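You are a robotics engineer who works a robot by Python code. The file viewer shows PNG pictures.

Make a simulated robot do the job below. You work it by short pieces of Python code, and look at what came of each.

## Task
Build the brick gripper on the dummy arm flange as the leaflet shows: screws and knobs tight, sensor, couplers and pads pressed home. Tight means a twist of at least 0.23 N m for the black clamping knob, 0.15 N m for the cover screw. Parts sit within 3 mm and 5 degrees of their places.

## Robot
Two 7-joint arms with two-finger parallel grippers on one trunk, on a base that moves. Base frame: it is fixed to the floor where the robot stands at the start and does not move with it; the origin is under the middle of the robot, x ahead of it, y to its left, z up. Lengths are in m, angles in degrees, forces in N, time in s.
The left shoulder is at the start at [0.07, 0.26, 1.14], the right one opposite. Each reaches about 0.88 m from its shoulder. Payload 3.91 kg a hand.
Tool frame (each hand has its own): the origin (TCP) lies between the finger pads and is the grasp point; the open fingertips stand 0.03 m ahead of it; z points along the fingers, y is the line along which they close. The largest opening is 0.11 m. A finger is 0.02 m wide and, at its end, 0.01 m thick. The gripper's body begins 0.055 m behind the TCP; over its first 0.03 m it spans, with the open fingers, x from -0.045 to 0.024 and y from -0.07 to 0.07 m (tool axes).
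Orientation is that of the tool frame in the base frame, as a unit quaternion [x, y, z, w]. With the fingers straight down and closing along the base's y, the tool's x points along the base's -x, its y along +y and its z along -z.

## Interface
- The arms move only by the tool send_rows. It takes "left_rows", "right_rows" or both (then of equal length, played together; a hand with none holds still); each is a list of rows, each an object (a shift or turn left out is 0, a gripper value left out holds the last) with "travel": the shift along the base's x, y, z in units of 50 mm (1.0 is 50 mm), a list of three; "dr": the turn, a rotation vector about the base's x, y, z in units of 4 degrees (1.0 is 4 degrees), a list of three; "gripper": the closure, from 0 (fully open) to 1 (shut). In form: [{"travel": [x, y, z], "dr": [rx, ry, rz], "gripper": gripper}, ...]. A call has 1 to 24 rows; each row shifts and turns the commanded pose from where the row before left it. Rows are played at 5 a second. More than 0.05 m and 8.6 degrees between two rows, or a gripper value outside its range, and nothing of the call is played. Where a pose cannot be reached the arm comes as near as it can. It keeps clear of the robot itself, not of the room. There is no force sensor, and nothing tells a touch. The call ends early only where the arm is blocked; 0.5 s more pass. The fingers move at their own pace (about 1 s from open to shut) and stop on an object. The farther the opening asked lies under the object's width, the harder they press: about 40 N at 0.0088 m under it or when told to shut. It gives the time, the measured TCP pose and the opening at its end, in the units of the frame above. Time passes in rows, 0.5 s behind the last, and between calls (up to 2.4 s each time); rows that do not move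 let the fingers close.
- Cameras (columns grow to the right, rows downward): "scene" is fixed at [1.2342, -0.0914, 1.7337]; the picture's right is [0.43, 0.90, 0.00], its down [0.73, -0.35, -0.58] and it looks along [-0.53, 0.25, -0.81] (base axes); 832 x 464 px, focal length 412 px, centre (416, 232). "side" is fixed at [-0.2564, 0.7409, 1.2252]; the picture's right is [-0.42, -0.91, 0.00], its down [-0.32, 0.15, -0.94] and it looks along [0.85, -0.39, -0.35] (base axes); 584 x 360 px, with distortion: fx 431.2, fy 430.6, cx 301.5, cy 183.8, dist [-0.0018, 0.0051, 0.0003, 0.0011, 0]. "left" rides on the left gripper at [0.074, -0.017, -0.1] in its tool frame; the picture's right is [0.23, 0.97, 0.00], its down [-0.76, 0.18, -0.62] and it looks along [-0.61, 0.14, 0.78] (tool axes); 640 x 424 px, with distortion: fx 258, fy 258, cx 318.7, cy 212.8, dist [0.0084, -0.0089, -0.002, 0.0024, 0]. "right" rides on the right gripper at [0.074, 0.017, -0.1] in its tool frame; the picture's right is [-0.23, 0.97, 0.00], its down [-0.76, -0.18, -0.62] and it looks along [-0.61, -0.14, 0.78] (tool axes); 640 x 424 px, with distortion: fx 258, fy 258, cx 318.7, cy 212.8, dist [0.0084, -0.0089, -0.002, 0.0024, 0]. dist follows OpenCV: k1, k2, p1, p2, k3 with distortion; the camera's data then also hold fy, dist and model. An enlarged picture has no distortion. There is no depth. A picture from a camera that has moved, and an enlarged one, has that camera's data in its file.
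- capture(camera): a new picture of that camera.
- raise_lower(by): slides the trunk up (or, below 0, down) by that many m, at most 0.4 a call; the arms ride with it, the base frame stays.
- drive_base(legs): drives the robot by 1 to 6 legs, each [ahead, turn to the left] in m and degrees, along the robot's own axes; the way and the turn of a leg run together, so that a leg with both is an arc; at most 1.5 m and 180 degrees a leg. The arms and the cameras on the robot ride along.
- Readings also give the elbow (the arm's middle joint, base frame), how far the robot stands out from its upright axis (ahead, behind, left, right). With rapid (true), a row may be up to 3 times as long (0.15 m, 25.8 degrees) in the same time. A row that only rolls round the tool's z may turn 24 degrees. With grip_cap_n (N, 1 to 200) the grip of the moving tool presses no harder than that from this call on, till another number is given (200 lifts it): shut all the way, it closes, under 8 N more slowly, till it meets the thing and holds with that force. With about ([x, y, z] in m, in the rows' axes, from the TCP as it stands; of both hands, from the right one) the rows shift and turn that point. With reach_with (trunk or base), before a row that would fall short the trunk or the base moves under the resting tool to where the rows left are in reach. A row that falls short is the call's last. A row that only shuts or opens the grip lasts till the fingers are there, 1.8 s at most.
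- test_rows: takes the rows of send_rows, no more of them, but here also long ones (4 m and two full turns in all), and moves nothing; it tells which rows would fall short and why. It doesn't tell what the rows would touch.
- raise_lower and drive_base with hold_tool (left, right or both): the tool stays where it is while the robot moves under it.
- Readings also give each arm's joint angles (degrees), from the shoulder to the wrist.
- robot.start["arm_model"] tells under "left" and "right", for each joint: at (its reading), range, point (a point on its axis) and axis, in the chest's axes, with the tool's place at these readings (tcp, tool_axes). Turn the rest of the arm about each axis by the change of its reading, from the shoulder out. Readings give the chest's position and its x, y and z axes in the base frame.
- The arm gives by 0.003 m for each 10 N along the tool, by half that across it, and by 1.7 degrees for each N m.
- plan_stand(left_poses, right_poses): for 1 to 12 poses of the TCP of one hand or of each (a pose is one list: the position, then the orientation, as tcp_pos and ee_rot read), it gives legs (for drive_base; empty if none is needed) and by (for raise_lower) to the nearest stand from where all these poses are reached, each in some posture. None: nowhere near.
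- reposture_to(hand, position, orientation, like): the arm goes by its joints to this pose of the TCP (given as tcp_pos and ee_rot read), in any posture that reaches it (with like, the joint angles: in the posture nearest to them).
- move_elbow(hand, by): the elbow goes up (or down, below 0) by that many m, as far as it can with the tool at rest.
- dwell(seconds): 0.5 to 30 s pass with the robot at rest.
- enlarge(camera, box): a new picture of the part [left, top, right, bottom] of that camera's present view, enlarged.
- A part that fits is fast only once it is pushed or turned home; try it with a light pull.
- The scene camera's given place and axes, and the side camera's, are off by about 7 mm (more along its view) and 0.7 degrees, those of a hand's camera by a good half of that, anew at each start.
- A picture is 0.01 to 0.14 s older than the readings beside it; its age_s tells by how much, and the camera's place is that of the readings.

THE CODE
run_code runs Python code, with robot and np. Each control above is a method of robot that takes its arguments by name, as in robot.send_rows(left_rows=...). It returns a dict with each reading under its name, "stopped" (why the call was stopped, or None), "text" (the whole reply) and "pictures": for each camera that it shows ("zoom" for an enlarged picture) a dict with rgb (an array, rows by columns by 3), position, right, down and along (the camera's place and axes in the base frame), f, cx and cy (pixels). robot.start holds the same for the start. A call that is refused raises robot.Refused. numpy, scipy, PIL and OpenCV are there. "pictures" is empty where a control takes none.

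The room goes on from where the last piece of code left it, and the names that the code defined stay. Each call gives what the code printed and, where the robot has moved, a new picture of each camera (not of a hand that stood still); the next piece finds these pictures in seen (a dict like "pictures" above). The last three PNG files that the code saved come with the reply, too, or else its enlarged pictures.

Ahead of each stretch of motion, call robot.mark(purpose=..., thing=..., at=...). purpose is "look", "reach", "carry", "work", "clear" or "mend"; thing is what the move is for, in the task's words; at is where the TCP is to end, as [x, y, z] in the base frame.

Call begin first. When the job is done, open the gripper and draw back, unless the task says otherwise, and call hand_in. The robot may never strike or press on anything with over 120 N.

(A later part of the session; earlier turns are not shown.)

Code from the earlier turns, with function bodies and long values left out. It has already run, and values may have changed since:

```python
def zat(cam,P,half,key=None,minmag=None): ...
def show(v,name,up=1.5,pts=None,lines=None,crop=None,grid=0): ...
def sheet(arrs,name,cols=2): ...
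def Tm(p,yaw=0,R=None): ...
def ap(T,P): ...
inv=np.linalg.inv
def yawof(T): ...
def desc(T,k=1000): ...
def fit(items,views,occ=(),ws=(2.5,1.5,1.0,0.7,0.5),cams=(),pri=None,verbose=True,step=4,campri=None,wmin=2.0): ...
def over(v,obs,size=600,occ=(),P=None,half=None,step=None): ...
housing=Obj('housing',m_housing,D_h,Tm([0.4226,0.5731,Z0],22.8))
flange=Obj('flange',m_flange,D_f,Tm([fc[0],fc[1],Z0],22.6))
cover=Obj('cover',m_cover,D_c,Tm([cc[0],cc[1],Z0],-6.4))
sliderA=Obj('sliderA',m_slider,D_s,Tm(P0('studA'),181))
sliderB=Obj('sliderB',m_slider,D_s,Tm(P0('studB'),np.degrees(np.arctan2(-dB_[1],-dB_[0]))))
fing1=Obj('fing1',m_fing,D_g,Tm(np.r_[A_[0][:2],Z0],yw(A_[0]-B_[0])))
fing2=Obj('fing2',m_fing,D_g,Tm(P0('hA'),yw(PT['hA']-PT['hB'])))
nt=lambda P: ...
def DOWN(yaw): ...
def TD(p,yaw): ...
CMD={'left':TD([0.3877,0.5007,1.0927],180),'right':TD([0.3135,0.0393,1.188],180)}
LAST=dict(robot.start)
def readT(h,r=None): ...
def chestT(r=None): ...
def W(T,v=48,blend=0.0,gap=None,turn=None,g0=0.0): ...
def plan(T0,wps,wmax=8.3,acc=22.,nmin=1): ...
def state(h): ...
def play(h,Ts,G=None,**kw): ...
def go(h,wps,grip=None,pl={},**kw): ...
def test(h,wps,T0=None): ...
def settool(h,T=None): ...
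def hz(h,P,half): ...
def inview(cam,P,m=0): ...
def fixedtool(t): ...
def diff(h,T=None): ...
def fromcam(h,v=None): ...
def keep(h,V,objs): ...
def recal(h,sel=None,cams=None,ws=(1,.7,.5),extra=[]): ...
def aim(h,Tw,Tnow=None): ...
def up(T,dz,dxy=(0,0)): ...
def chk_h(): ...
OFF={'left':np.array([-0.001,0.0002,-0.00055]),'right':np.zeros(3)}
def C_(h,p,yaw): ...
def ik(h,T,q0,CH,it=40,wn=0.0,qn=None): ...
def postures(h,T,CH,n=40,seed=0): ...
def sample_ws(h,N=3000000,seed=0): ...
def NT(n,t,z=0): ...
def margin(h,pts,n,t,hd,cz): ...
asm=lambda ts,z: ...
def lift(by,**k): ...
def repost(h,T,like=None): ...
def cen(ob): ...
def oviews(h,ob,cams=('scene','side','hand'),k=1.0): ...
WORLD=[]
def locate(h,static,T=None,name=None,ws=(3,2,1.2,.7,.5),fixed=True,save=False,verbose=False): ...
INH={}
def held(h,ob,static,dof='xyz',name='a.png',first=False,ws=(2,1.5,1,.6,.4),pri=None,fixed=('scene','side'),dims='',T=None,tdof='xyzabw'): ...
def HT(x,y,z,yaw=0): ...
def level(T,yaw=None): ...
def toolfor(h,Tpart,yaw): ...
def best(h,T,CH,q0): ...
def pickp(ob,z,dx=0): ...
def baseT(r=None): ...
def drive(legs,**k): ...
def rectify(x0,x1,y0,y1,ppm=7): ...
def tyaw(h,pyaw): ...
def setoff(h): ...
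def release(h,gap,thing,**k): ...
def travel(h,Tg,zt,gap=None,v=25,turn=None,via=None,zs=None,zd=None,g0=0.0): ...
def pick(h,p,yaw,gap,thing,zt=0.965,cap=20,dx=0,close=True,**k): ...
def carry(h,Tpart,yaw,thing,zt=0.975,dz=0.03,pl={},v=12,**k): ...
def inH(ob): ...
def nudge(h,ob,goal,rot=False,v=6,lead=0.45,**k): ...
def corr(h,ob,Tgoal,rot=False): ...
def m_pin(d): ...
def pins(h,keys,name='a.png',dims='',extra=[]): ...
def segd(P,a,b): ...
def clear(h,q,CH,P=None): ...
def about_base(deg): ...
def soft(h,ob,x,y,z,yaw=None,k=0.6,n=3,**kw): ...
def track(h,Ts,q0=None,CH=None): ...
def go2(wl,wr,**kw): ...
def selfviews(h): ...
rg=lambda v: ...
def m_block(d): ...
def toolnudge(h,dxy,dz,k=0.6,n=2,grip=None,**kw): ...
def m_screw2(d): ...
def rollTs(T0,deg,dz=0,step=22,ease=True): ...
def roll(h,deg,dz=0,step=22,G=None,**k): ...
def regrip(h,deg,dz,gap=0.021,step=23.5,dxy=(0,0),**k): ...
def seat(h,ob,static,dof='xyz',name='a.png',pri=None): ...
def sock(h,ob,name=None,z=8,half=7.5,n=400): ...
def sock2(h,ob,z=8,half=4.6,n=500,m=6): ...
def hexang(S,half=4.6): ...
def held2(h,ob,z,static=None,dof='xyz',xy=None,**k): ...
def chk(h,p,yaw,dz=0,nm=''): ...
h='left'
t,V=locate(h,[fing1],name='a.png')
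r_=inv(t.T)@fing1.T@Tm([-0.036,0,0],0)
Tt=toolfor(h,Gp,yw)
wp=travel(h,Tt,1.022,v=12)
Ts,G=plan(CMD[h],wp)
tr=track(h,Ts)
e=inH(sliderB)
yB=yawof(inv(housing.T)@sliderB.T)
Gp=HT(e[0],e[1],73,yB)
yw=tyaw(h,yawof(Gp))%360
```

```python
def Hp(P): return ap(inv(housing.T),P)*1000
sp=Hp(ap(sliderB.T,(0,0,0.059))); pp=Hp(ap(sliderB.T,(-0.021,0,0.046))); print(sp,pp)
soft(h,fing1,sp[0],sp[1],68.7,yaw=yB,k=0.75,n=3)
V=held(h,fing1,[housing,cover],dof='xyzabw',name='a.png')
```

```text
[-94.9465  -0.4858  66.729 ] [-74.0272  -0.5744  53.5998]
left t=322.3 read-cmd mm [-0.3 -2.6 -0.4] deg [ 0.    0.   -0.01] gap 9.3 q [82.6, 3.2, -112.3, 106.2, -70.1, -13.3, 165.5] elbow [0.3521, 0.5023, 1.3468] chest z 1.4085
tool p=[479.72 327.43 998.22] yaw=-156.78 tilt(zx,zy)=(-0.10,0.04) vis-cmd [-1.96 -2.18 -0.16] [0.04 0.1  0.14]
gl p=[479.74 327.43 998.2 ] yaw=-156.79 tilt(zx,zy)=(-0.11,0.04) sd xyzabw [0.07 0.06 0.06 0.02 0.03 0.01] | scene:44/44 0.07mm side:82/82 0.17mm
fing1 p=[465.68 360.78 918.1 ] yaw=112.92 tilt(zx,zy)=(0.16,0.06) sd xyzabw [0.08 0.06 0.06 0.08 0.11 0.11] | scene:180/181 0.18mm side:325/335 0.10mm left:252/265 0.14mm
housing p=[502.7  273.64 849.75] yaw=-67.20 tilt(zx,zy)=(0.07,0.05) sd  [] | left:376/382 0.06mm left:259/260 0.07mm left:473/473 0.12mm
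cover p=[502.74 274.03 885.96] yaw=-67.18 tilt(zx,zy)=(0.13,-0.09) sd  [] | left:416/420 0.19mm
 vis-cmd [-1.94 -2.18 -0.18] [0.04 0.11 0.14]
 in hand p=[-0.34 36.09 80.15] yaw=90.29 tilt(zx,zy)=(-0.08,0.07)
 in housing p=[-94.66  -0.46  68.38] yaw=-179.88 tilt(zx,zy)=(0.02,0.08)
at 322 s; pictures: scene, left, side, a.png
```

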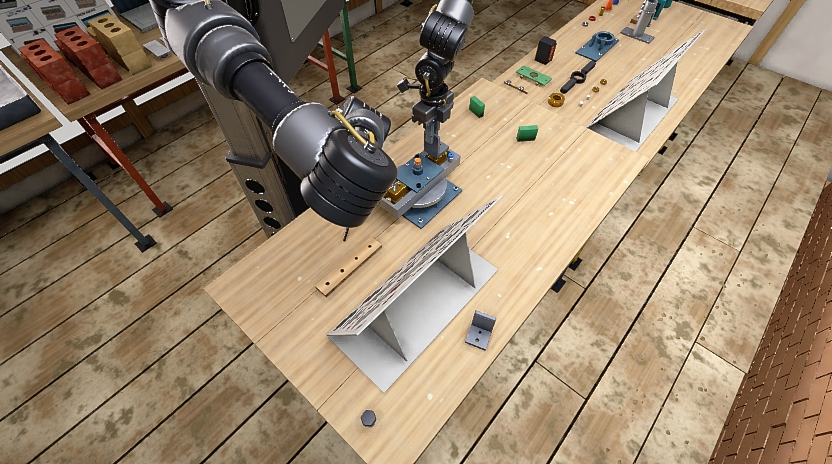

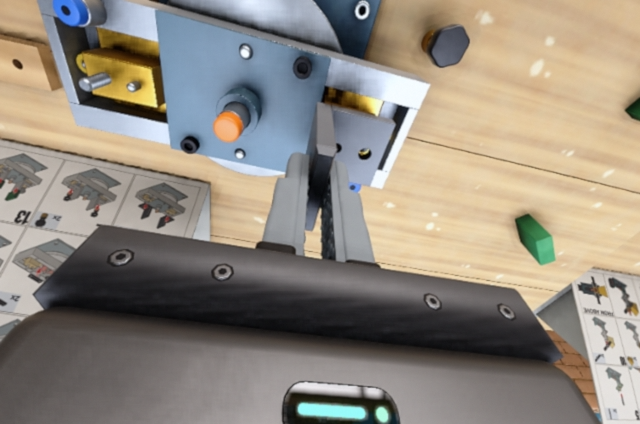

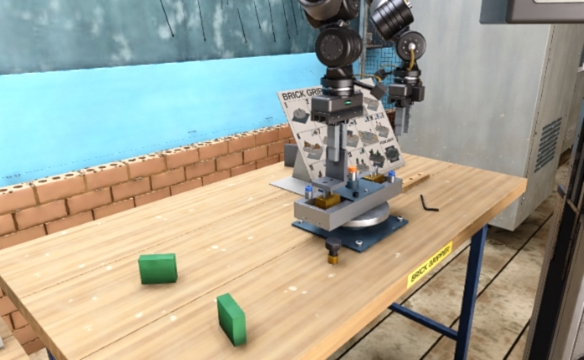

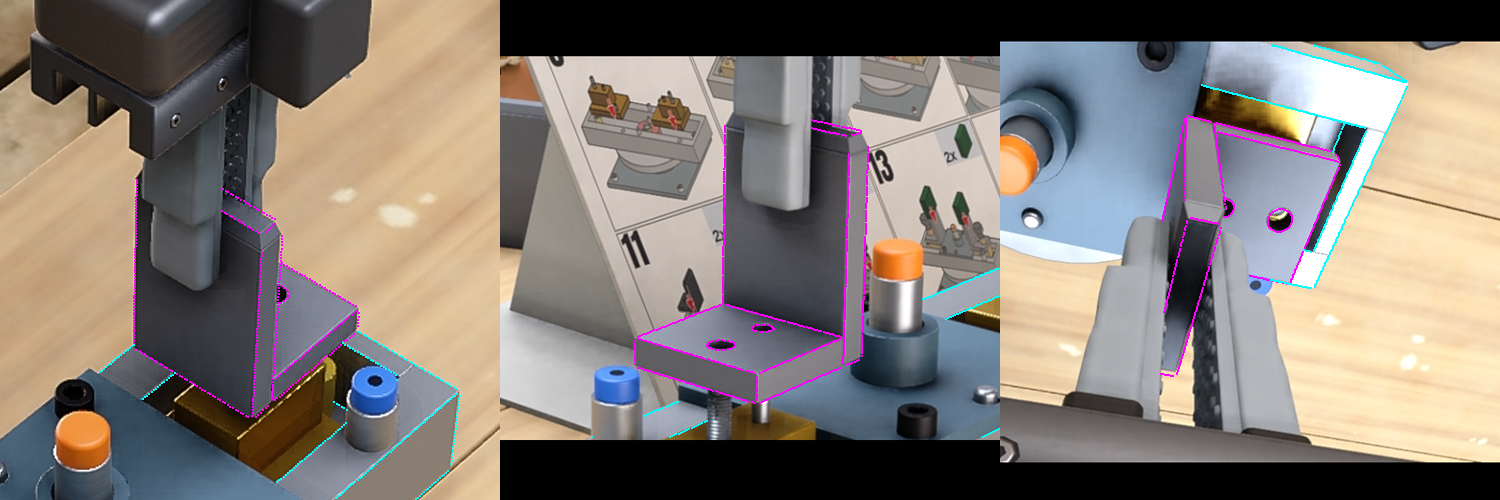

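```python
setoff(h); d=housing.T[:3,:3]@np.array([-0.0002,0,0]); c=CMD[h]
play(h,[up(c,-0.002,d[:2]),up(c,-0.005,d[:2]),up(c,-0.0085,d[:2]),up(c,-0.012,d[:2])])
V=held(h,fing1,[housing,cover],dof='xyzabw',name='b.png',T=Tm(np.r_[CMD[h][:2,3]+OFF[h][:2],readT(h)[2,3]],R=CMD[h][:3,:3]))
e=inH(fing1); pe=Hp(ap(fing1.T,(-0.021,0,0))); print(pe-pp)
if e[2]<57.5 and abs((pe-pp)[1])<0.7:
    c=CMD[h]; dz=(45.0-e[2])/1000; play(h,[up(c,dz*k) for k in(0.25,0.5,0.75,1)])
    V=held(h,fing1,[housing,cover],dof='xyzabw',name='a.png',T=Tm(np.r_[CMD[h][:2,3]+OFF[h][:2],readT(h)[2,3]],R=CMD[h][:3,:3]))
```

```text
left t=323.4 read-cmd mm [-0.6 -3.3 -0.4] deg [ 0.02 -0.11  0.11] gap 9.3 q [81.1, 3.1, -113.0, 104.7, -69.3, -14.4, 164.2] elbow [0.3519, 0.5005, 1.3387] chest z 1.4085
tool p=[479.63 327.45 985.5 ] yaw=-156.77 tilt(zx,zy)=(-0.03,0.03) vis-cmd [-1.98 -2.34 -0.88] [0.03 0.03 0.16]
gl p=[479.61 327.49 985.51] yaw=-156.78 tilt(zx,zy)=(-0.03,0.02) sd xyzabw [0.07 0.06 0.06 0.02 0.03 0.01] | scene:42/42 0.08mm side:82/82 0.20mm
fing1 p=[465.58 360.78 905.34] yaw=112.99 tilt(zx,zy)=(0.09,0.07) sd xyzabw [0.08 0.06 0.06 0.08 0.11 0.11] | scene:163/177 0.19mm side:321/327 0.10mm left:248/261 0.17mm
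housing p=[502.7  273.64 849.75] yaw=-67.20 tilt(zx,zy)=(0.07,0.05) sd  [] | left:384/390 0.07mm left:265/265 0.07mm left:480/481 0.11mm
cover p=[502.74 274.03 885.96] yaw=-67.18 tilt(zx,zy)=(0.13,-0.09) sd  [] | left:411/414 0.22mm
 vis-cmd [-2.   -2.3  -0.87] [0.02 0.03 0.15]
 in hand p=[-0.26 36.08 80.19] yaw=90.24 tilt(zx,zy)=(-0.09,0.06)
 in housing p=[-94.7   -0.53  55.62] yaw=-179.81 tilt(zx,zy)=(-0.02,0.03)
[0.3227 0.1119 2.0227]
left t=324.3 read-cmd mm [-1.  -3.7  0.4] deg [0.   0.   0.11] gap 9.3 q [80.0, 3.0, -113.6, 103.5, -68.7, -15.1, 163.0] elbow [0.3497, 0.4997, 1.3329] chest z 1.4086
tool p=[479.61 327.65 976.23] yaw=-156.78 tilt(zx,zy)=(-0.12,0.04) vis-cmd [-2.   -2.14  0.46] [0.04 0.12 0.15]
gl p=[479.62 327.65 976.24] yaw=-156.78 tilt(zx,zy)=(-0.13,0.04) sd xyzabw [0.06 0.06 0.06 0.02 0.03 0.01] | scene:42/42 0.07mm side:81/81 0.13mm
fing1 p=[465.61 360.96 896.23] yaw=112.84 tilt(zx,zy)=(0.31,0.12) sd xyzabw [0.08 0.06 0.06 0.08 0.11 0.11] | scene:168/174 0.19mm side:320/329 0.11mm left:244/257 0.20mm
housing p=[502.7  273.64 849.75] yaw=-67.20 tilt(zx,zy)=(0.07,0.05) sd  [] | left:401/415 0.06mm left:263/263 0.08mm left:495/495 0.11mm
cover p=[502.74 274.03 885.96] yaw=-67.18 tilt(zx,zy)=(0.13,-0.09) sd  [] | left:409/414 0.20mm
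 vis-cmd [-1.99 -2.14  0.48] [0.04 0.13 0.14]
 in hand p=[-0.4  36.02 80.07] yaw=90.38 tilt(zx,zy)=(-0.23,0.08)
 in housing p=[-94.86  -0.42  46.51] yaw=-179.96 tilt(zx,zy)=(0.02,0.25)
at 324 s; pictures: scene, left, side, b.png, a.png
```

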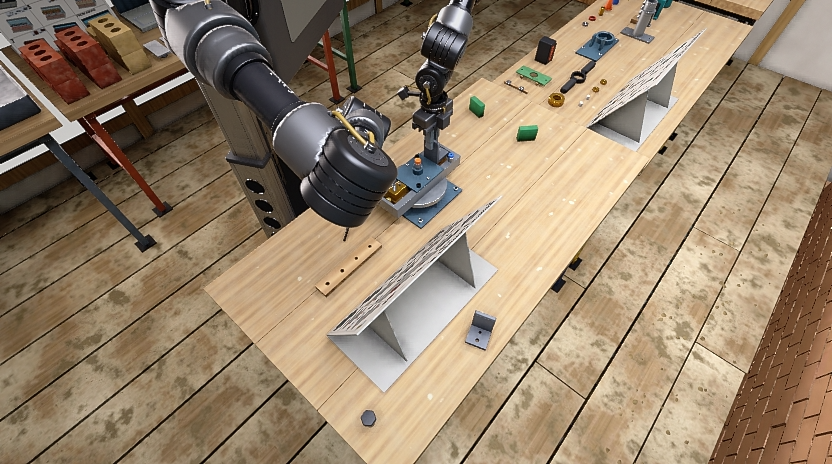

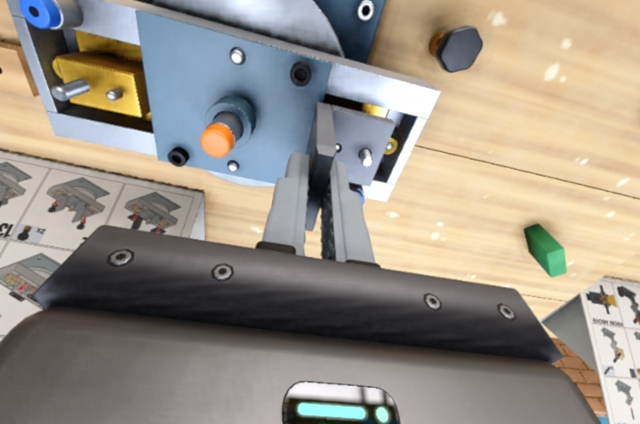

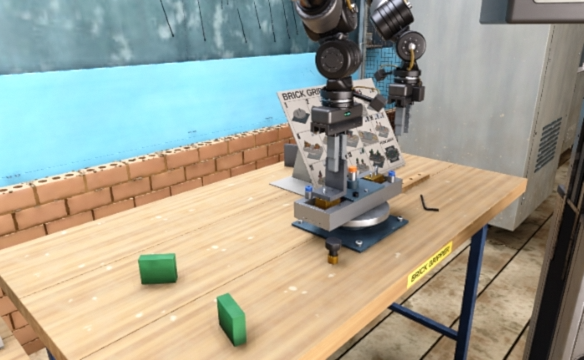

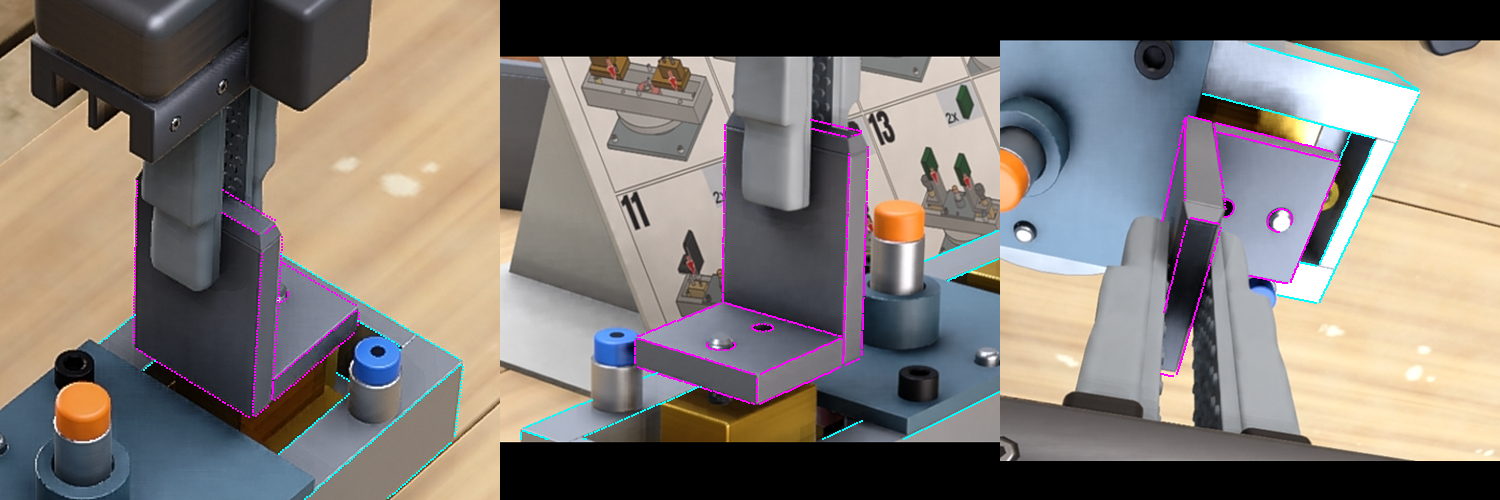

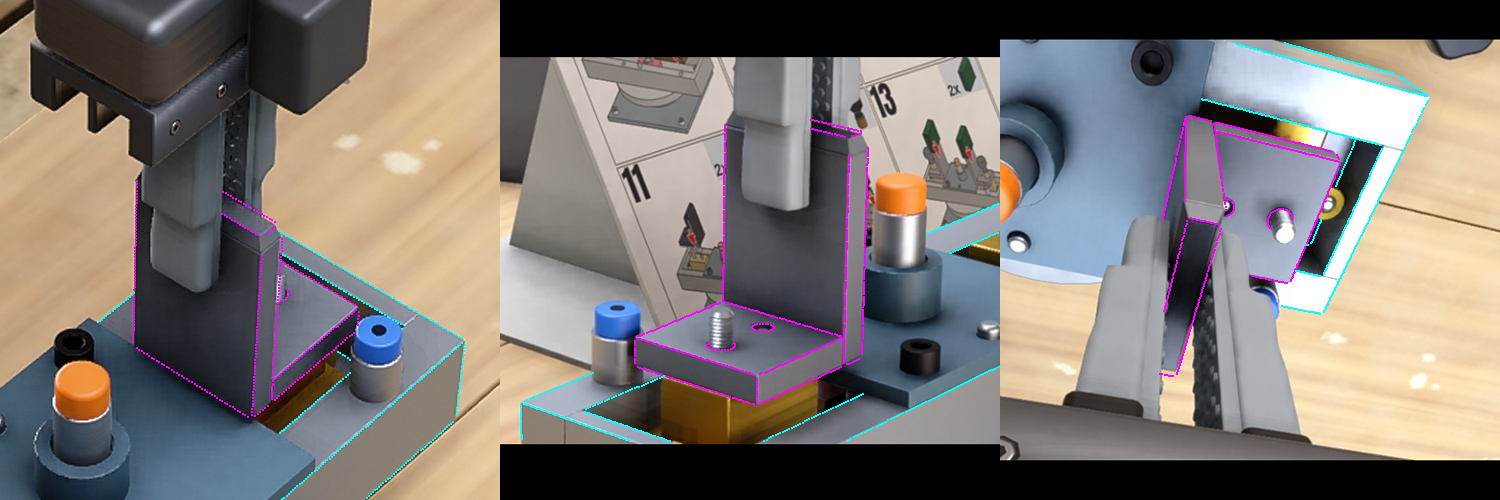

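```python
c=CMD[h]; play(h,[up(c,-0.0018),up(c,-0.0036)])
def rT(h): return Tm(np.r_[CMD[h][:2,3]+OFF[h][:2],readT(h)[2,3]],R=CMD[h][:3,:3])
V=held(h,fing1,[housing,cover],dof='xyzabw',name=None,T=rT(h))
P=ap(fing1.T,(0,0.0,0)); sheet([show(zat('side',P,0.025),None,1.3),show(zat('scene',P,0.025),None,1)],'a.png',2)
```

```text
left t=324.9 read-cmd mm [-1.1 -3.6  3.9] deg [0.04 0.36 0.11] gap 9.3 q [80.0, 2.9, -113.6, 103.1, -68.8, -14.9, 162.8] elbow [0.3497, 0.4997, 1.3329] chest z 1.4099
tool p=[479.32 327.81 976.09] yaw=-156.77 tilt(zx,zy)=(-0.27,0.12) vis-cmd [-2.29 -1.98  3.93] [0.12 0.27 0.16]
gl p=[479.32 327.82 976.09] yaw=-156.77 tilt(zx,zy)=(-0.28,0.12) sd xyzabw [0.06 0.06 0.06 0.02 0.03 0.01] | scene:42/42 0.08mm side:82/82 0.17mm
fing1 p=[464.99 361.29 896.  ] yaw=112.95 tilt(zx,zy)=(0.38,-0.03) sd xyzabw [0.08 0.07 0.06 0.08 0.12 0.11] | scene:170/174 0.18mm side:321/327 0.12mm left:246/259 0.21mm
housing p=[502.7  273.64 849.75] yaw=-67.20 tilt(zx,zy)=(0.07,0.05) sd  [] | left:408/416 0.07mm left:269/269 0.08mm left:498/499 0.10mm
cover p=[502.74 274.03 885.96] yaw=-67.18 tilt(zx,zy)=(0.13,-0.09) sd  [] | left:406/414 0.20mm
 vis-cmd [-2.29 -1.97  3.93] [0.12 0.28 0.15]
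 in hand p=[-0.32 36.1  80.23] yaw=90.28 tilt(zx,zy)=(-0.13,0.04)
 in housing p=[-95.4   -0.86  46.28] yaw=-179.86 tilt(zx,zy)=(0.19,0.26)
at 325 s; pictures: scene, side, a.png
```

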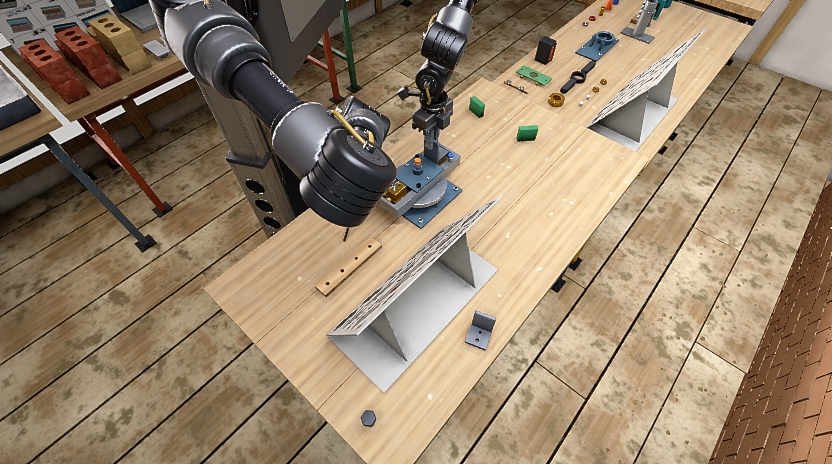

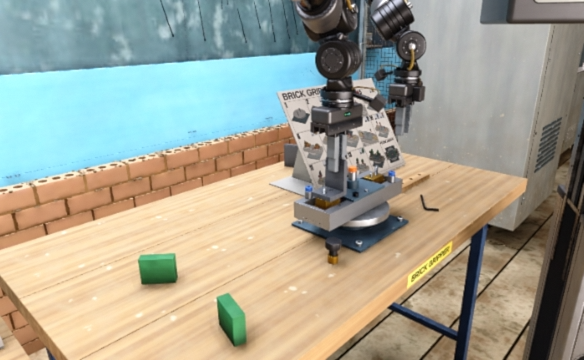

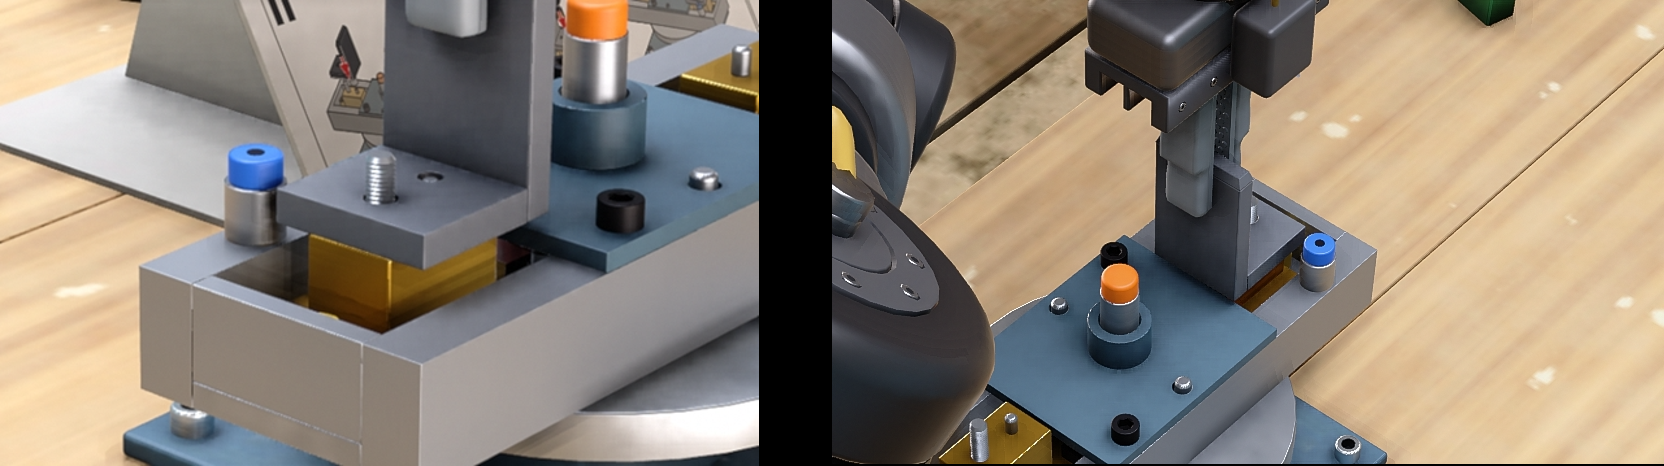

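```python
c=CMD[h]; robot.mark(purpose='clear',thing='gripper finger',at=[float(x) for x in up(c,0.06)[:3,3]])
play(h,[up(c,0.0022),up(c,0.0043),up(c,0.0043)],[None,None,0.028])
WORLD.append(fing1)
OFF['right']=np.array([-0.0005,-0.001,-0.0015])
yf=yawof(fing2.T)+90
Tg=C_('right',pickp(fing2,0.965,-0.036),yf)
wr=[W(TD(NT(0.70,-0.18,1.135),35),blend=0.05),W(up(Tg,1.135-0.965),blend=0.04,gap=0.034),W(Tg,v=35)]
wl=[W(up(CMD['left'],0.045),blend=0.018,v=35),W(TD([0.335,0.49,1.03],165))]
for hh,w in(('right',wr),('left',wl)):
    Ts,G=plan(CMD[hh],w); tr=track(hh,Ts); print(hh,len(Ts)); print(np.round(np.c_[tr,[nt(T[:3,3]) for T in Ts]]*np.r_[np.ones(9),1000,1000,1000][:9+len(nt(Ts[0][:3,3]))]))
Tlow=C_('right',pickp(fing2,0.878,-0.036),yf)
Ts,G=plan(CMD['right'],wr+[W(Tlow)]); print(np.round(track('right',Ts)[-1]))
```

```text
left t=325.8 read-cmd mm [-0.6 -3.5 -0.5] deg [0.04 0.36 0.11] gap 28.3 q [80.0, 2.9, -113.5, 103.2, -69.0, -14.9, 163.0] elbow [0.3526, 0.4997, 1.329] chest z 1.4084
right 16
[[  81.   35. -125.  140.  -68.  -35.   29.    0.  133.  609. -202.]
 [  87.   37. -123.  141.  -68.  -29.   28.    0.  132.  626. -198.]
 [  94.   40. -121.  142.  -69.  -20.   25.    0.  129.  651. -192.]
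 [ 101.   42. -119.  140.  -70.  -11.   21.    0.  127.  677. -186.]
 [ 106.   44. -117.  135.  -71.   -3.   12.    0.  111.  713. -180.]
 [ 107.   46. -117.  126.  -71.    1.    1.    0.   76.  758. -176.]
 [ 106.   45. -117.  115.  -71.    4.  -10.    0.   38.  804. -172.]
 [ 106.   44. -118.  104.  -71.    7.  -20.    0.   16.  851. -169.]
 [ 105.   41. -119.   91.  -70.   11.  -30.    0.   29.  897. -166.]
 [ 104.   36. -122.   77.  -69.   16.  -40.    0.   63.  943. -162.]
 [ 100.   33. -123.   69.  -67.   18.  -45.    0.   74.  964. -161.]
 [  96.   33. -124.   67.  -64.   17.  -45.    0.   73.  965. -161.]
 [  92.   32. -124.   64.  -61.   16.  -46.    0.   64.  965. -161.]
 [  89.   30. -125.   60.  -58.   16.  -46.    0.   50.  965. -161.]
 [  85.   29. -125.   56.  -55.   16.  -47.    0.   46.  965. -161.]
 [  84.   28. -126.   55.  -54.   16.  -48.    0.   47.  965. -161.]]
left 8
[[  81.    4. -113.  105.  -69.  -14.  164.    0.  192.  572.  118.]
 [  84.    4. -111.  108.  -72.  -12.  166.    0.  207.  571.  121.]
 [  86.   10. -112.  113.  -71.  -12.  158.    0.  237.  558.  155.]
 [  87.   17. -113.  116.  -69.  -13.  146.    0.  274.  543.  198.]
 [  88.   24. -115.  118.  -68.  -13.  132.    0.  313.  527.  242.]
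 [  90.   31. -117.  119.  -66.  -13.  118.    0.  353.  512.  284.]
 [  91.   35. -118.  119.  -65.  -12.  107.    0.  381.  502.  313.]
 [  91.   37. -118.  119.  -65.  -12.  104.    0.  390.  498.  323.]]
[  71.   19. -130.   33.  -47.   24.  -51.    0.   45.]
at 326 s; pictures: scene, left, side
```

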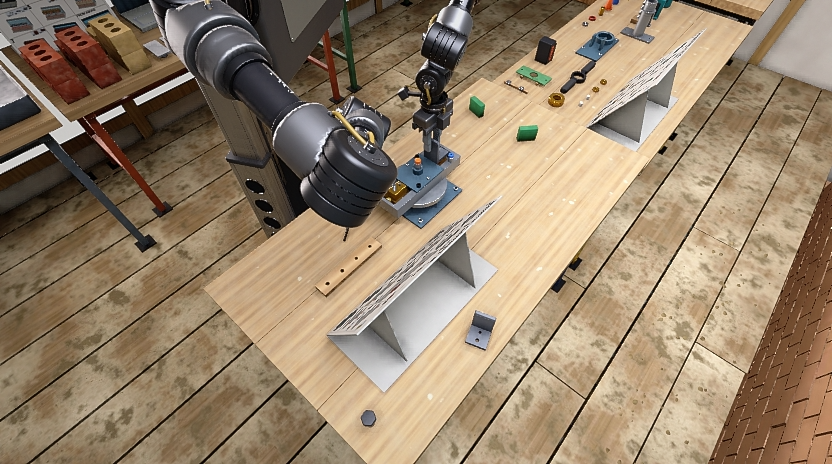

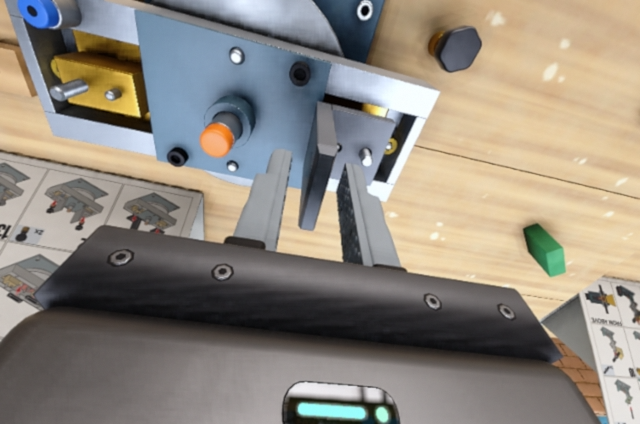

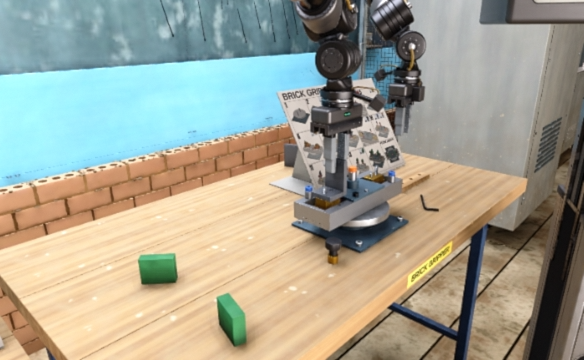

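```python
wr=[W(TD(NT(0.735,-0.18,1.15),35),blend=0.05),W(up(Tg,1.15-0.965),blend=0.04,gap=0.034),W(Tg,v=35)]
wl=[W(up(CMD['left'],0.055),blend=0.02,v=35),W(TD([0.335,0.49,1.03],165))]
Ts,G=plan(CMD['right'],wr); tr=track('right',Ts); print(tr[:,3].max(),tr[:,-1].min())
robot.mark(purpose='reach',thing='gripper finger',at=[float(x) for x in Tlow[:3,3]])
go2(wl,wr)
h='right'; print('clear',clear(h,np.array(LAST['right_joint angles']),chestT()), np.round(track(h,[up(Tg,-0.03),up(Tg,-0.06),Tlow])))
t=settool(h,up(CMD[h],-0.0015,(-0.0005,-0.001))); V={t.name:fixedtool(t)}; fing2.pri=[2,2,0.5,.2,.2,2]; V[fing2.name]=oviews(h,fing2,('scene','side','hand'),1.1)
fit([(t,'xyzabw',''),(fing2,'xyw','')],V,WORLD,ws=(3,2,1.2,.7,.5)); print(diff(h))
sheet([over(v,[t],450,occ=WORLD) for v in V[t.name]]+[over(v,[fing2],450,occ=[t]+WORLD) for v in V[fing2.name]],'a.png',3)
r_=inv(t.T)@fing2.T@Tm([-0.036,0,0],0); print(desc(r_))
```

```text
140.56780039926264 30.499343177124256
16 rows
left t=329.5 read-cmd mm [-0.8 -3.3  0.3] deg [-0.24 -0.08 -0.06] gap 28.3 q [89.7, 36.8, -118.1, 118.5, -64.6, -13.1, 103.7] elbow [0.1575, 0.601, 1.4012] chest z 1.4143
right t=329.5 read-cmd mm [-0.9 -0.5 -2.5] deg [-0.11 -0.04 -0.26] gap 34.5 q [81.9, 27.4, -123.6, 51.9, -55.2, 15.9, -49.6] elbow [0.8404, 0.0482, 1.3489] chest z 1.4143
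clear (np.float64(0.04761786943149382), 4) [[  78.   25. -125.   47.  -53.   17.  -51.    0.   56.]
 [  74.   22. -126.   39.  -50.   20.  -52.    0.   55.]
 [  70.   18. -129.   29.  -47.   25.  -53.    0.   44.]]
gr p=[952.74 224.21 964.64] yaw=40.96 tilt(zx,zy)=(-0.30,0.13) sd xyzabw [0.19 0.18 0.46 0.08 0.06 0.19] | scene:7/7 0.04mm side:6/59 0.72mm
fing2 p=[975.59 196.48 799.5 ] yaw=-48.65 tilt(zx,zy)=(0.00,0.00) sd xyw [0.08 0.08 0.17] | scene:251/253 0.16mm side:92/170 0.60mm right:336/349 0.09mm
(array([ 0.38, -0.3 , -1.86]), array([ 0.13,  0.3 , -0.26]))
p=[ -0.76   0.77 165.14] yaw=89.62 tilt(zx,zy)=(-0.14,-0.30)
at 330 s; pictures: scene, right, left, side, a.png
```

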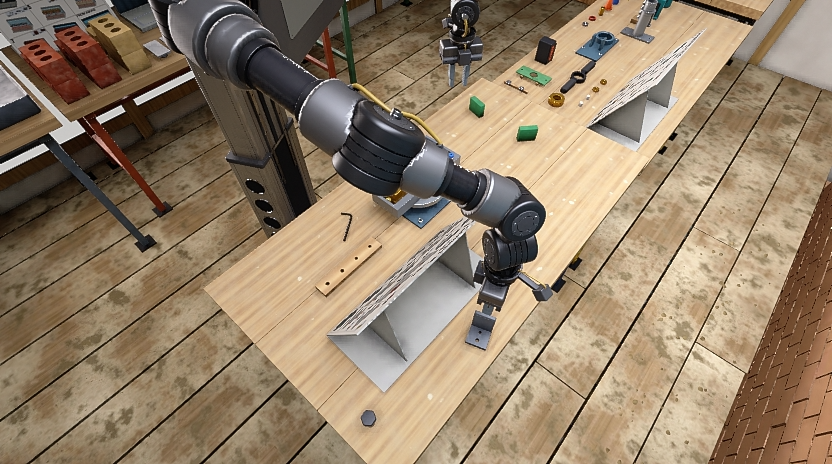

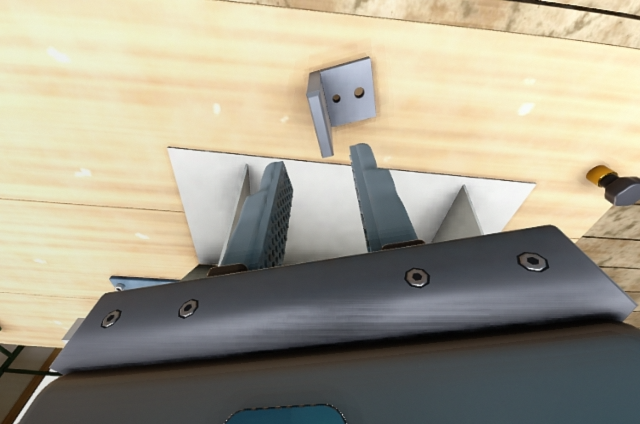

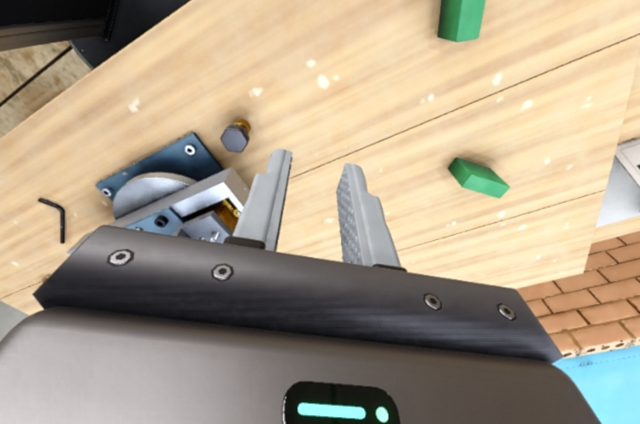

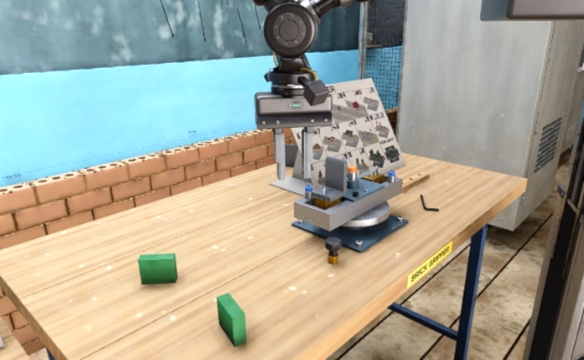

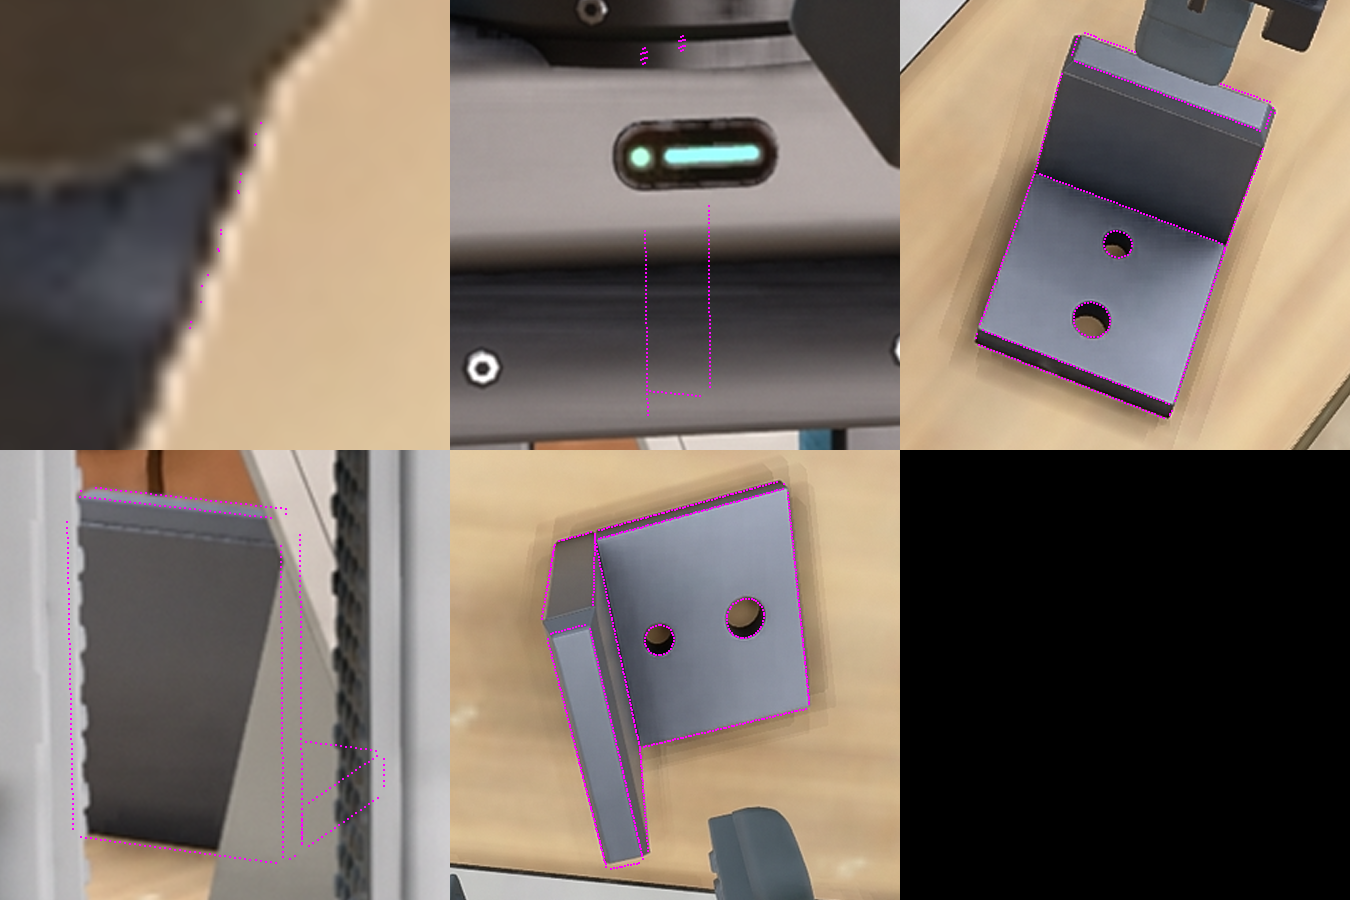

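```python
Tp=TD(CMD[h][:3,3]+[-0.0006,-0.0005,-0.085],yf+0.2)
go(h,[W(Tp,v=28)],grip=0.0,grip_cap_n=200)
V=held(h,fing2,[],dof='xyw',first=True,name='a.png',T=up(CMD[h],-0.0018,(0.0003,-0.0003)),fixed=('scene',))
OFF[h]=np.array([-0.0008,0.0006,-0.0014])
sp=Hp(ap(sliderA.T,(0,0,0.059))); yA=yawof(inv(housing.T)@sliderA.T); print(sp,yA)
Gp=HT(sp[0],sp[1],73,yA); yw=tyaw(h,yawof(Gp)); Tt=toolfor(h,Gp,yw); c=CMD[h]
wp=[W(up(c,1.185-c[2,3]),blend=0.03,v=42),W(TD(NT(0.775,-0.10,1.185),32),blend=0.05),W(up(Tt,0.028),blend=0.015),W(Tt,v=12)]
Ts,G=plan(c,wp); tr=track(h,Ts); print(np.round(np.c_[tr,[np.r_[nt((T@INH[h])[:3,3])[:2],(T@INH[h])[2,3]]*1000 for T in Ts]])); test(h,wp)
```

```text
6 rows
right t=331.6 read-cmd mm [ 1.  -0.9 -1. ] deg [0.03 0.25 0.05] gap 9.5 q [69.8, 18.1, -128.7, 29.4, -47.1, 25.2, -53.5] elbow [0.7919, 0.0811, 1.2694] chest z 1.4142
tool p=[952.68 223.4  878.57] yaw=41.50 tilt(zx,zy)=(0.02,0.03) vis-cmd [ 0.92 -0.61 -2.93] [ 0.03 -0.02  0.08]
gr p=[952.07 223.81 878.92] yaw=41.59 tilt(zx,zy)=(-0.27,0.18) sd xyzabw [0.15 0.11 0.39 0.11 0.09 0.19] | scene:6/6 0.07mm side:30/42 0.13mm
fing2 p=[975.44 196.81 799.5 ] yaw=-48.35 tilt(zx,zy)=(0.00,0.00) sd xyw [0.09 0.08 0.2 ] | scene:175/175 0.13mm right:261/275 0.09mm
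 vis-cmd [ 0.32 -0.2  -2.58] [0.18 0.27 0.17]
 in hand p=[-0.33 36.14 79.23] yaw=89.94 tilt(zx,zy)=(-0.08,-0.32)
 in housing p=[254.04 406.08 -49.73] yaw=18.85 tilt(zx,zy)=(0.02,-0.08)
[95.6606  0.0245 66.8203] 0.7385279833134195
[[  72.   20. -126.   34.  -49.   22.  -53.    0.   50.  976. -195.  813.]
 [  76.   24. -123.   44.  -53.   17.  -53.    0.   57.  976. -195.  846.]
 [  82.   28. -121.   52.  -57.   14.  -51.    0.   46.  976. -195.  888.]
 [  86.   31. -120.   58.  -61.   13.  -49.    0.   49.  976. -195.  929.]
 [  91.   32. -119.   63.  -64.   14.  -48.    0.   69.  976. -195.  971.]
 [  96.   34. -119.   66.  -68.   15.  -48.    0.   72.  976. -195. 1013.]
 [ 100.   34. -118.   68.  -72.   16.  -47.    0.   82.  976. -195. 1055.]
 [ 105.   35. -118.   70.  -76.   18.  -47.    0.  101.  971. -194. 1096.]
 [ 106.   37. -113.   83.  -78.   14.  -35.    0.   82.  929. -181. 1106.]
 [ 106.   39. -110.   94.  -79.   11.  -22.    0.   66.  882. -167. 1106.]
 [ 105.   38. -107.  105.  -80.    9.   -9.    0.   69.  835. -152. 1106.]
 [ 104.   36. -105.  113.  -79.    8.    4.    0.   86.  789. -137. 1101.]
 [ 101.   33. -104.  119.  -78.    4.   15.    0.  103.  748. -121. 1082.]
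 [  98.   28. -105.  123.  -77.   -0.   24.    0.  101.  711. -104. 1055.]
 [  94.   23. -106.  125.  -76.   -5.   33.    0.  100.  674.  -87. 1028.]
 [  90.   17. -107.  125.  -76.   -9.   41.    0.  116.  638.  -70. 1002.]
 [  87.   10. -108.  124.  -76.  -13.   47.    0.  142.  601.  -53.  975.]
 [  84.    6. -109.  122.  -76.  -16.   51.    0.  165.  577.  -41.  957.]
 [  82.    5. -110.  121.  -76.  -17.   51.    0.  170.  571.  -38.  945.]
 [  81.    5. -111.  119.  -75.  -19.   50.    0.  163.  570.  -38.  933.]
 [  80.    5. -112.  118.  -75.  -20.   49.    0.  157.  570.  -38.  924.]]
21 rows
every row is in reach
at 332 s; pictures: scene, right, side, a.png
```

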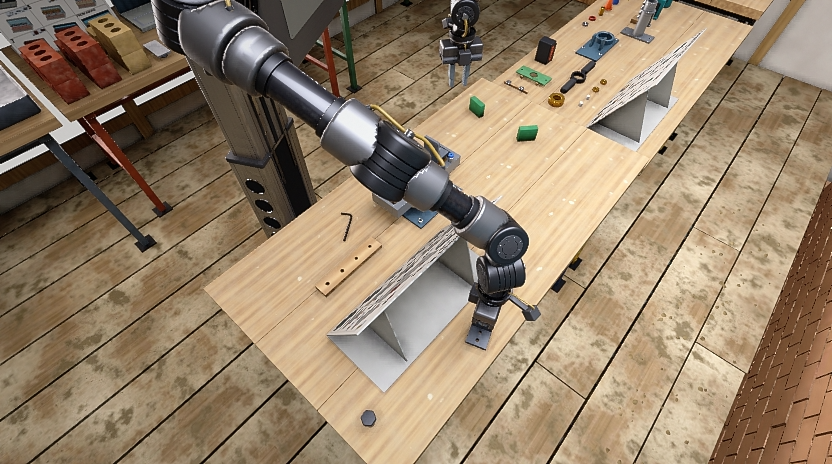

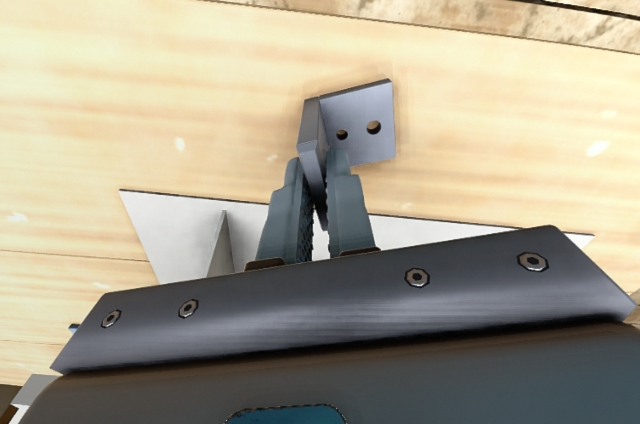

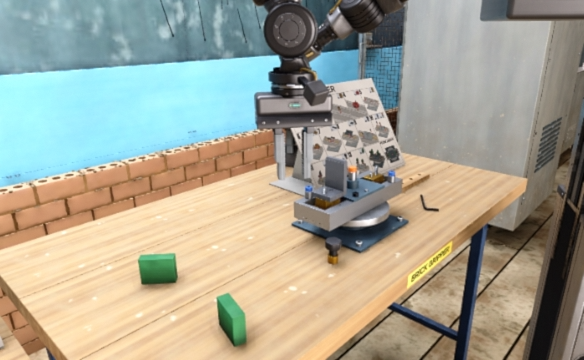

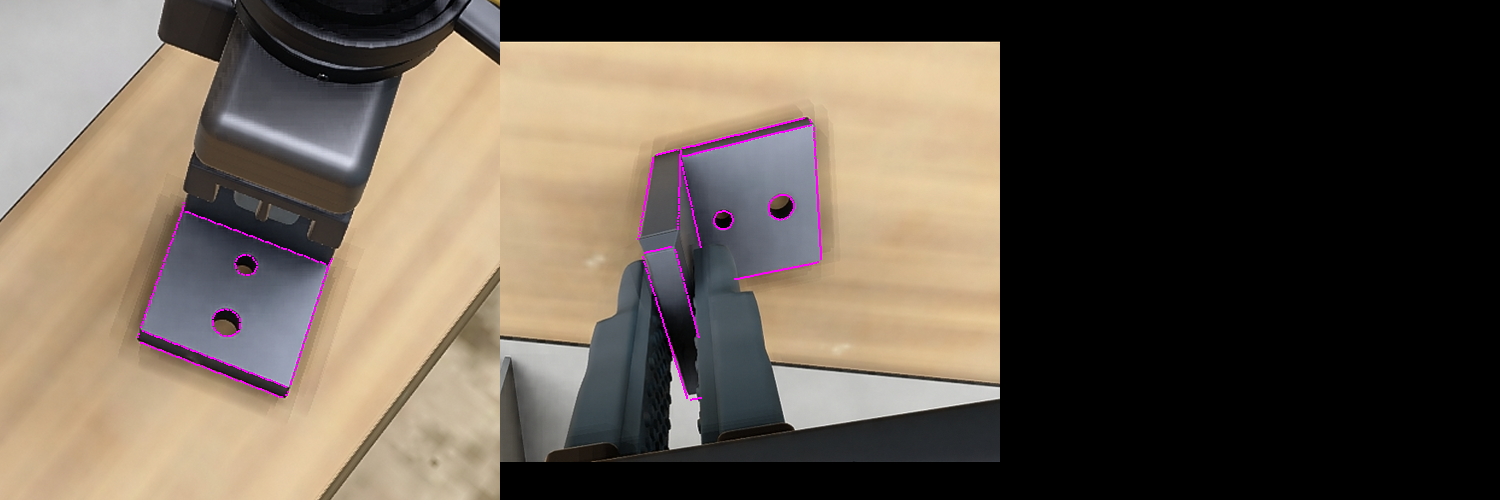

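```python
robot.mark(purpose='carry',thing='gripper finger',at=[float(x) for x in up(Tt,-0.027)[:3,3]])
go(h,wp)
V=held(h,fing2,[housing,cover],dof='xyzabw',name='a.png')
```

```text
21 rows
right t=336.2 read-cmd mm [ 1.2  0.4 -2.5] deg [ 0.04  0.36 -0.16] gap 9.5 q [84.0, 3.3, -117.9, 118.3, -67.1, -18.3, 49.2] elbow [0.7395, 0.1756, 1.3591] chest z 1.4135
tool p=[ 526.24  220.06 1000.91] yaw=23.44 tilt(zx,zy)=(-0.13,-0.02) vis-cmd [-0.36  1.86 -2.5 ] [-0.02  0.13 -0.04]
gr p=[ 526.39  219.93 1000.8 ] yaw=23.43 tilt(zx,zy)=(-0.20,0.01) sd xyzabw [0.08 0.07 0.07 0.02 0.04 0.01] | scene:51/56 0.11mm side:63/63 0.29mm
fing2 p=[540.27 186.45 921.48] yaw=-66.97 tilt(zx,zy)=(0.31,-0.04) sd xyzabw [0.08 0.07 0.08 0.1  0.15 0.11] | scene:250/251 0.17mm side:218/230 0.17mm right:258/272 0.20mm
housing p=[502.7  273.64 849.75] yaw=-67.20 tilt(zx,zy)=(0.07,0.05) sd  [] | right:305/306 0.16mm right:238/238 0.06mm right:411/411 0.09mm
cover p=[502.74 274.03 885.96] yaw=-67.18 tilt(zx,zy)=(0.13,-0.09) sd  [] | right:383/384 0.28mm
 vis-cmd [-0.21  1.73 -2.6 ] [ 0.01  0.2  -0.05]
 in hand p=[-0.33 36.36 79.27] yaw=90.39 tilt(zx,zy)=(0.09,0.08)
 in housing p=[94.96  0.73 71.7 ] yaw=0.23 tilt(zx,zy)=(0.18,0.19)
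at 336 s; pictures: scene, right, side, a.png
```

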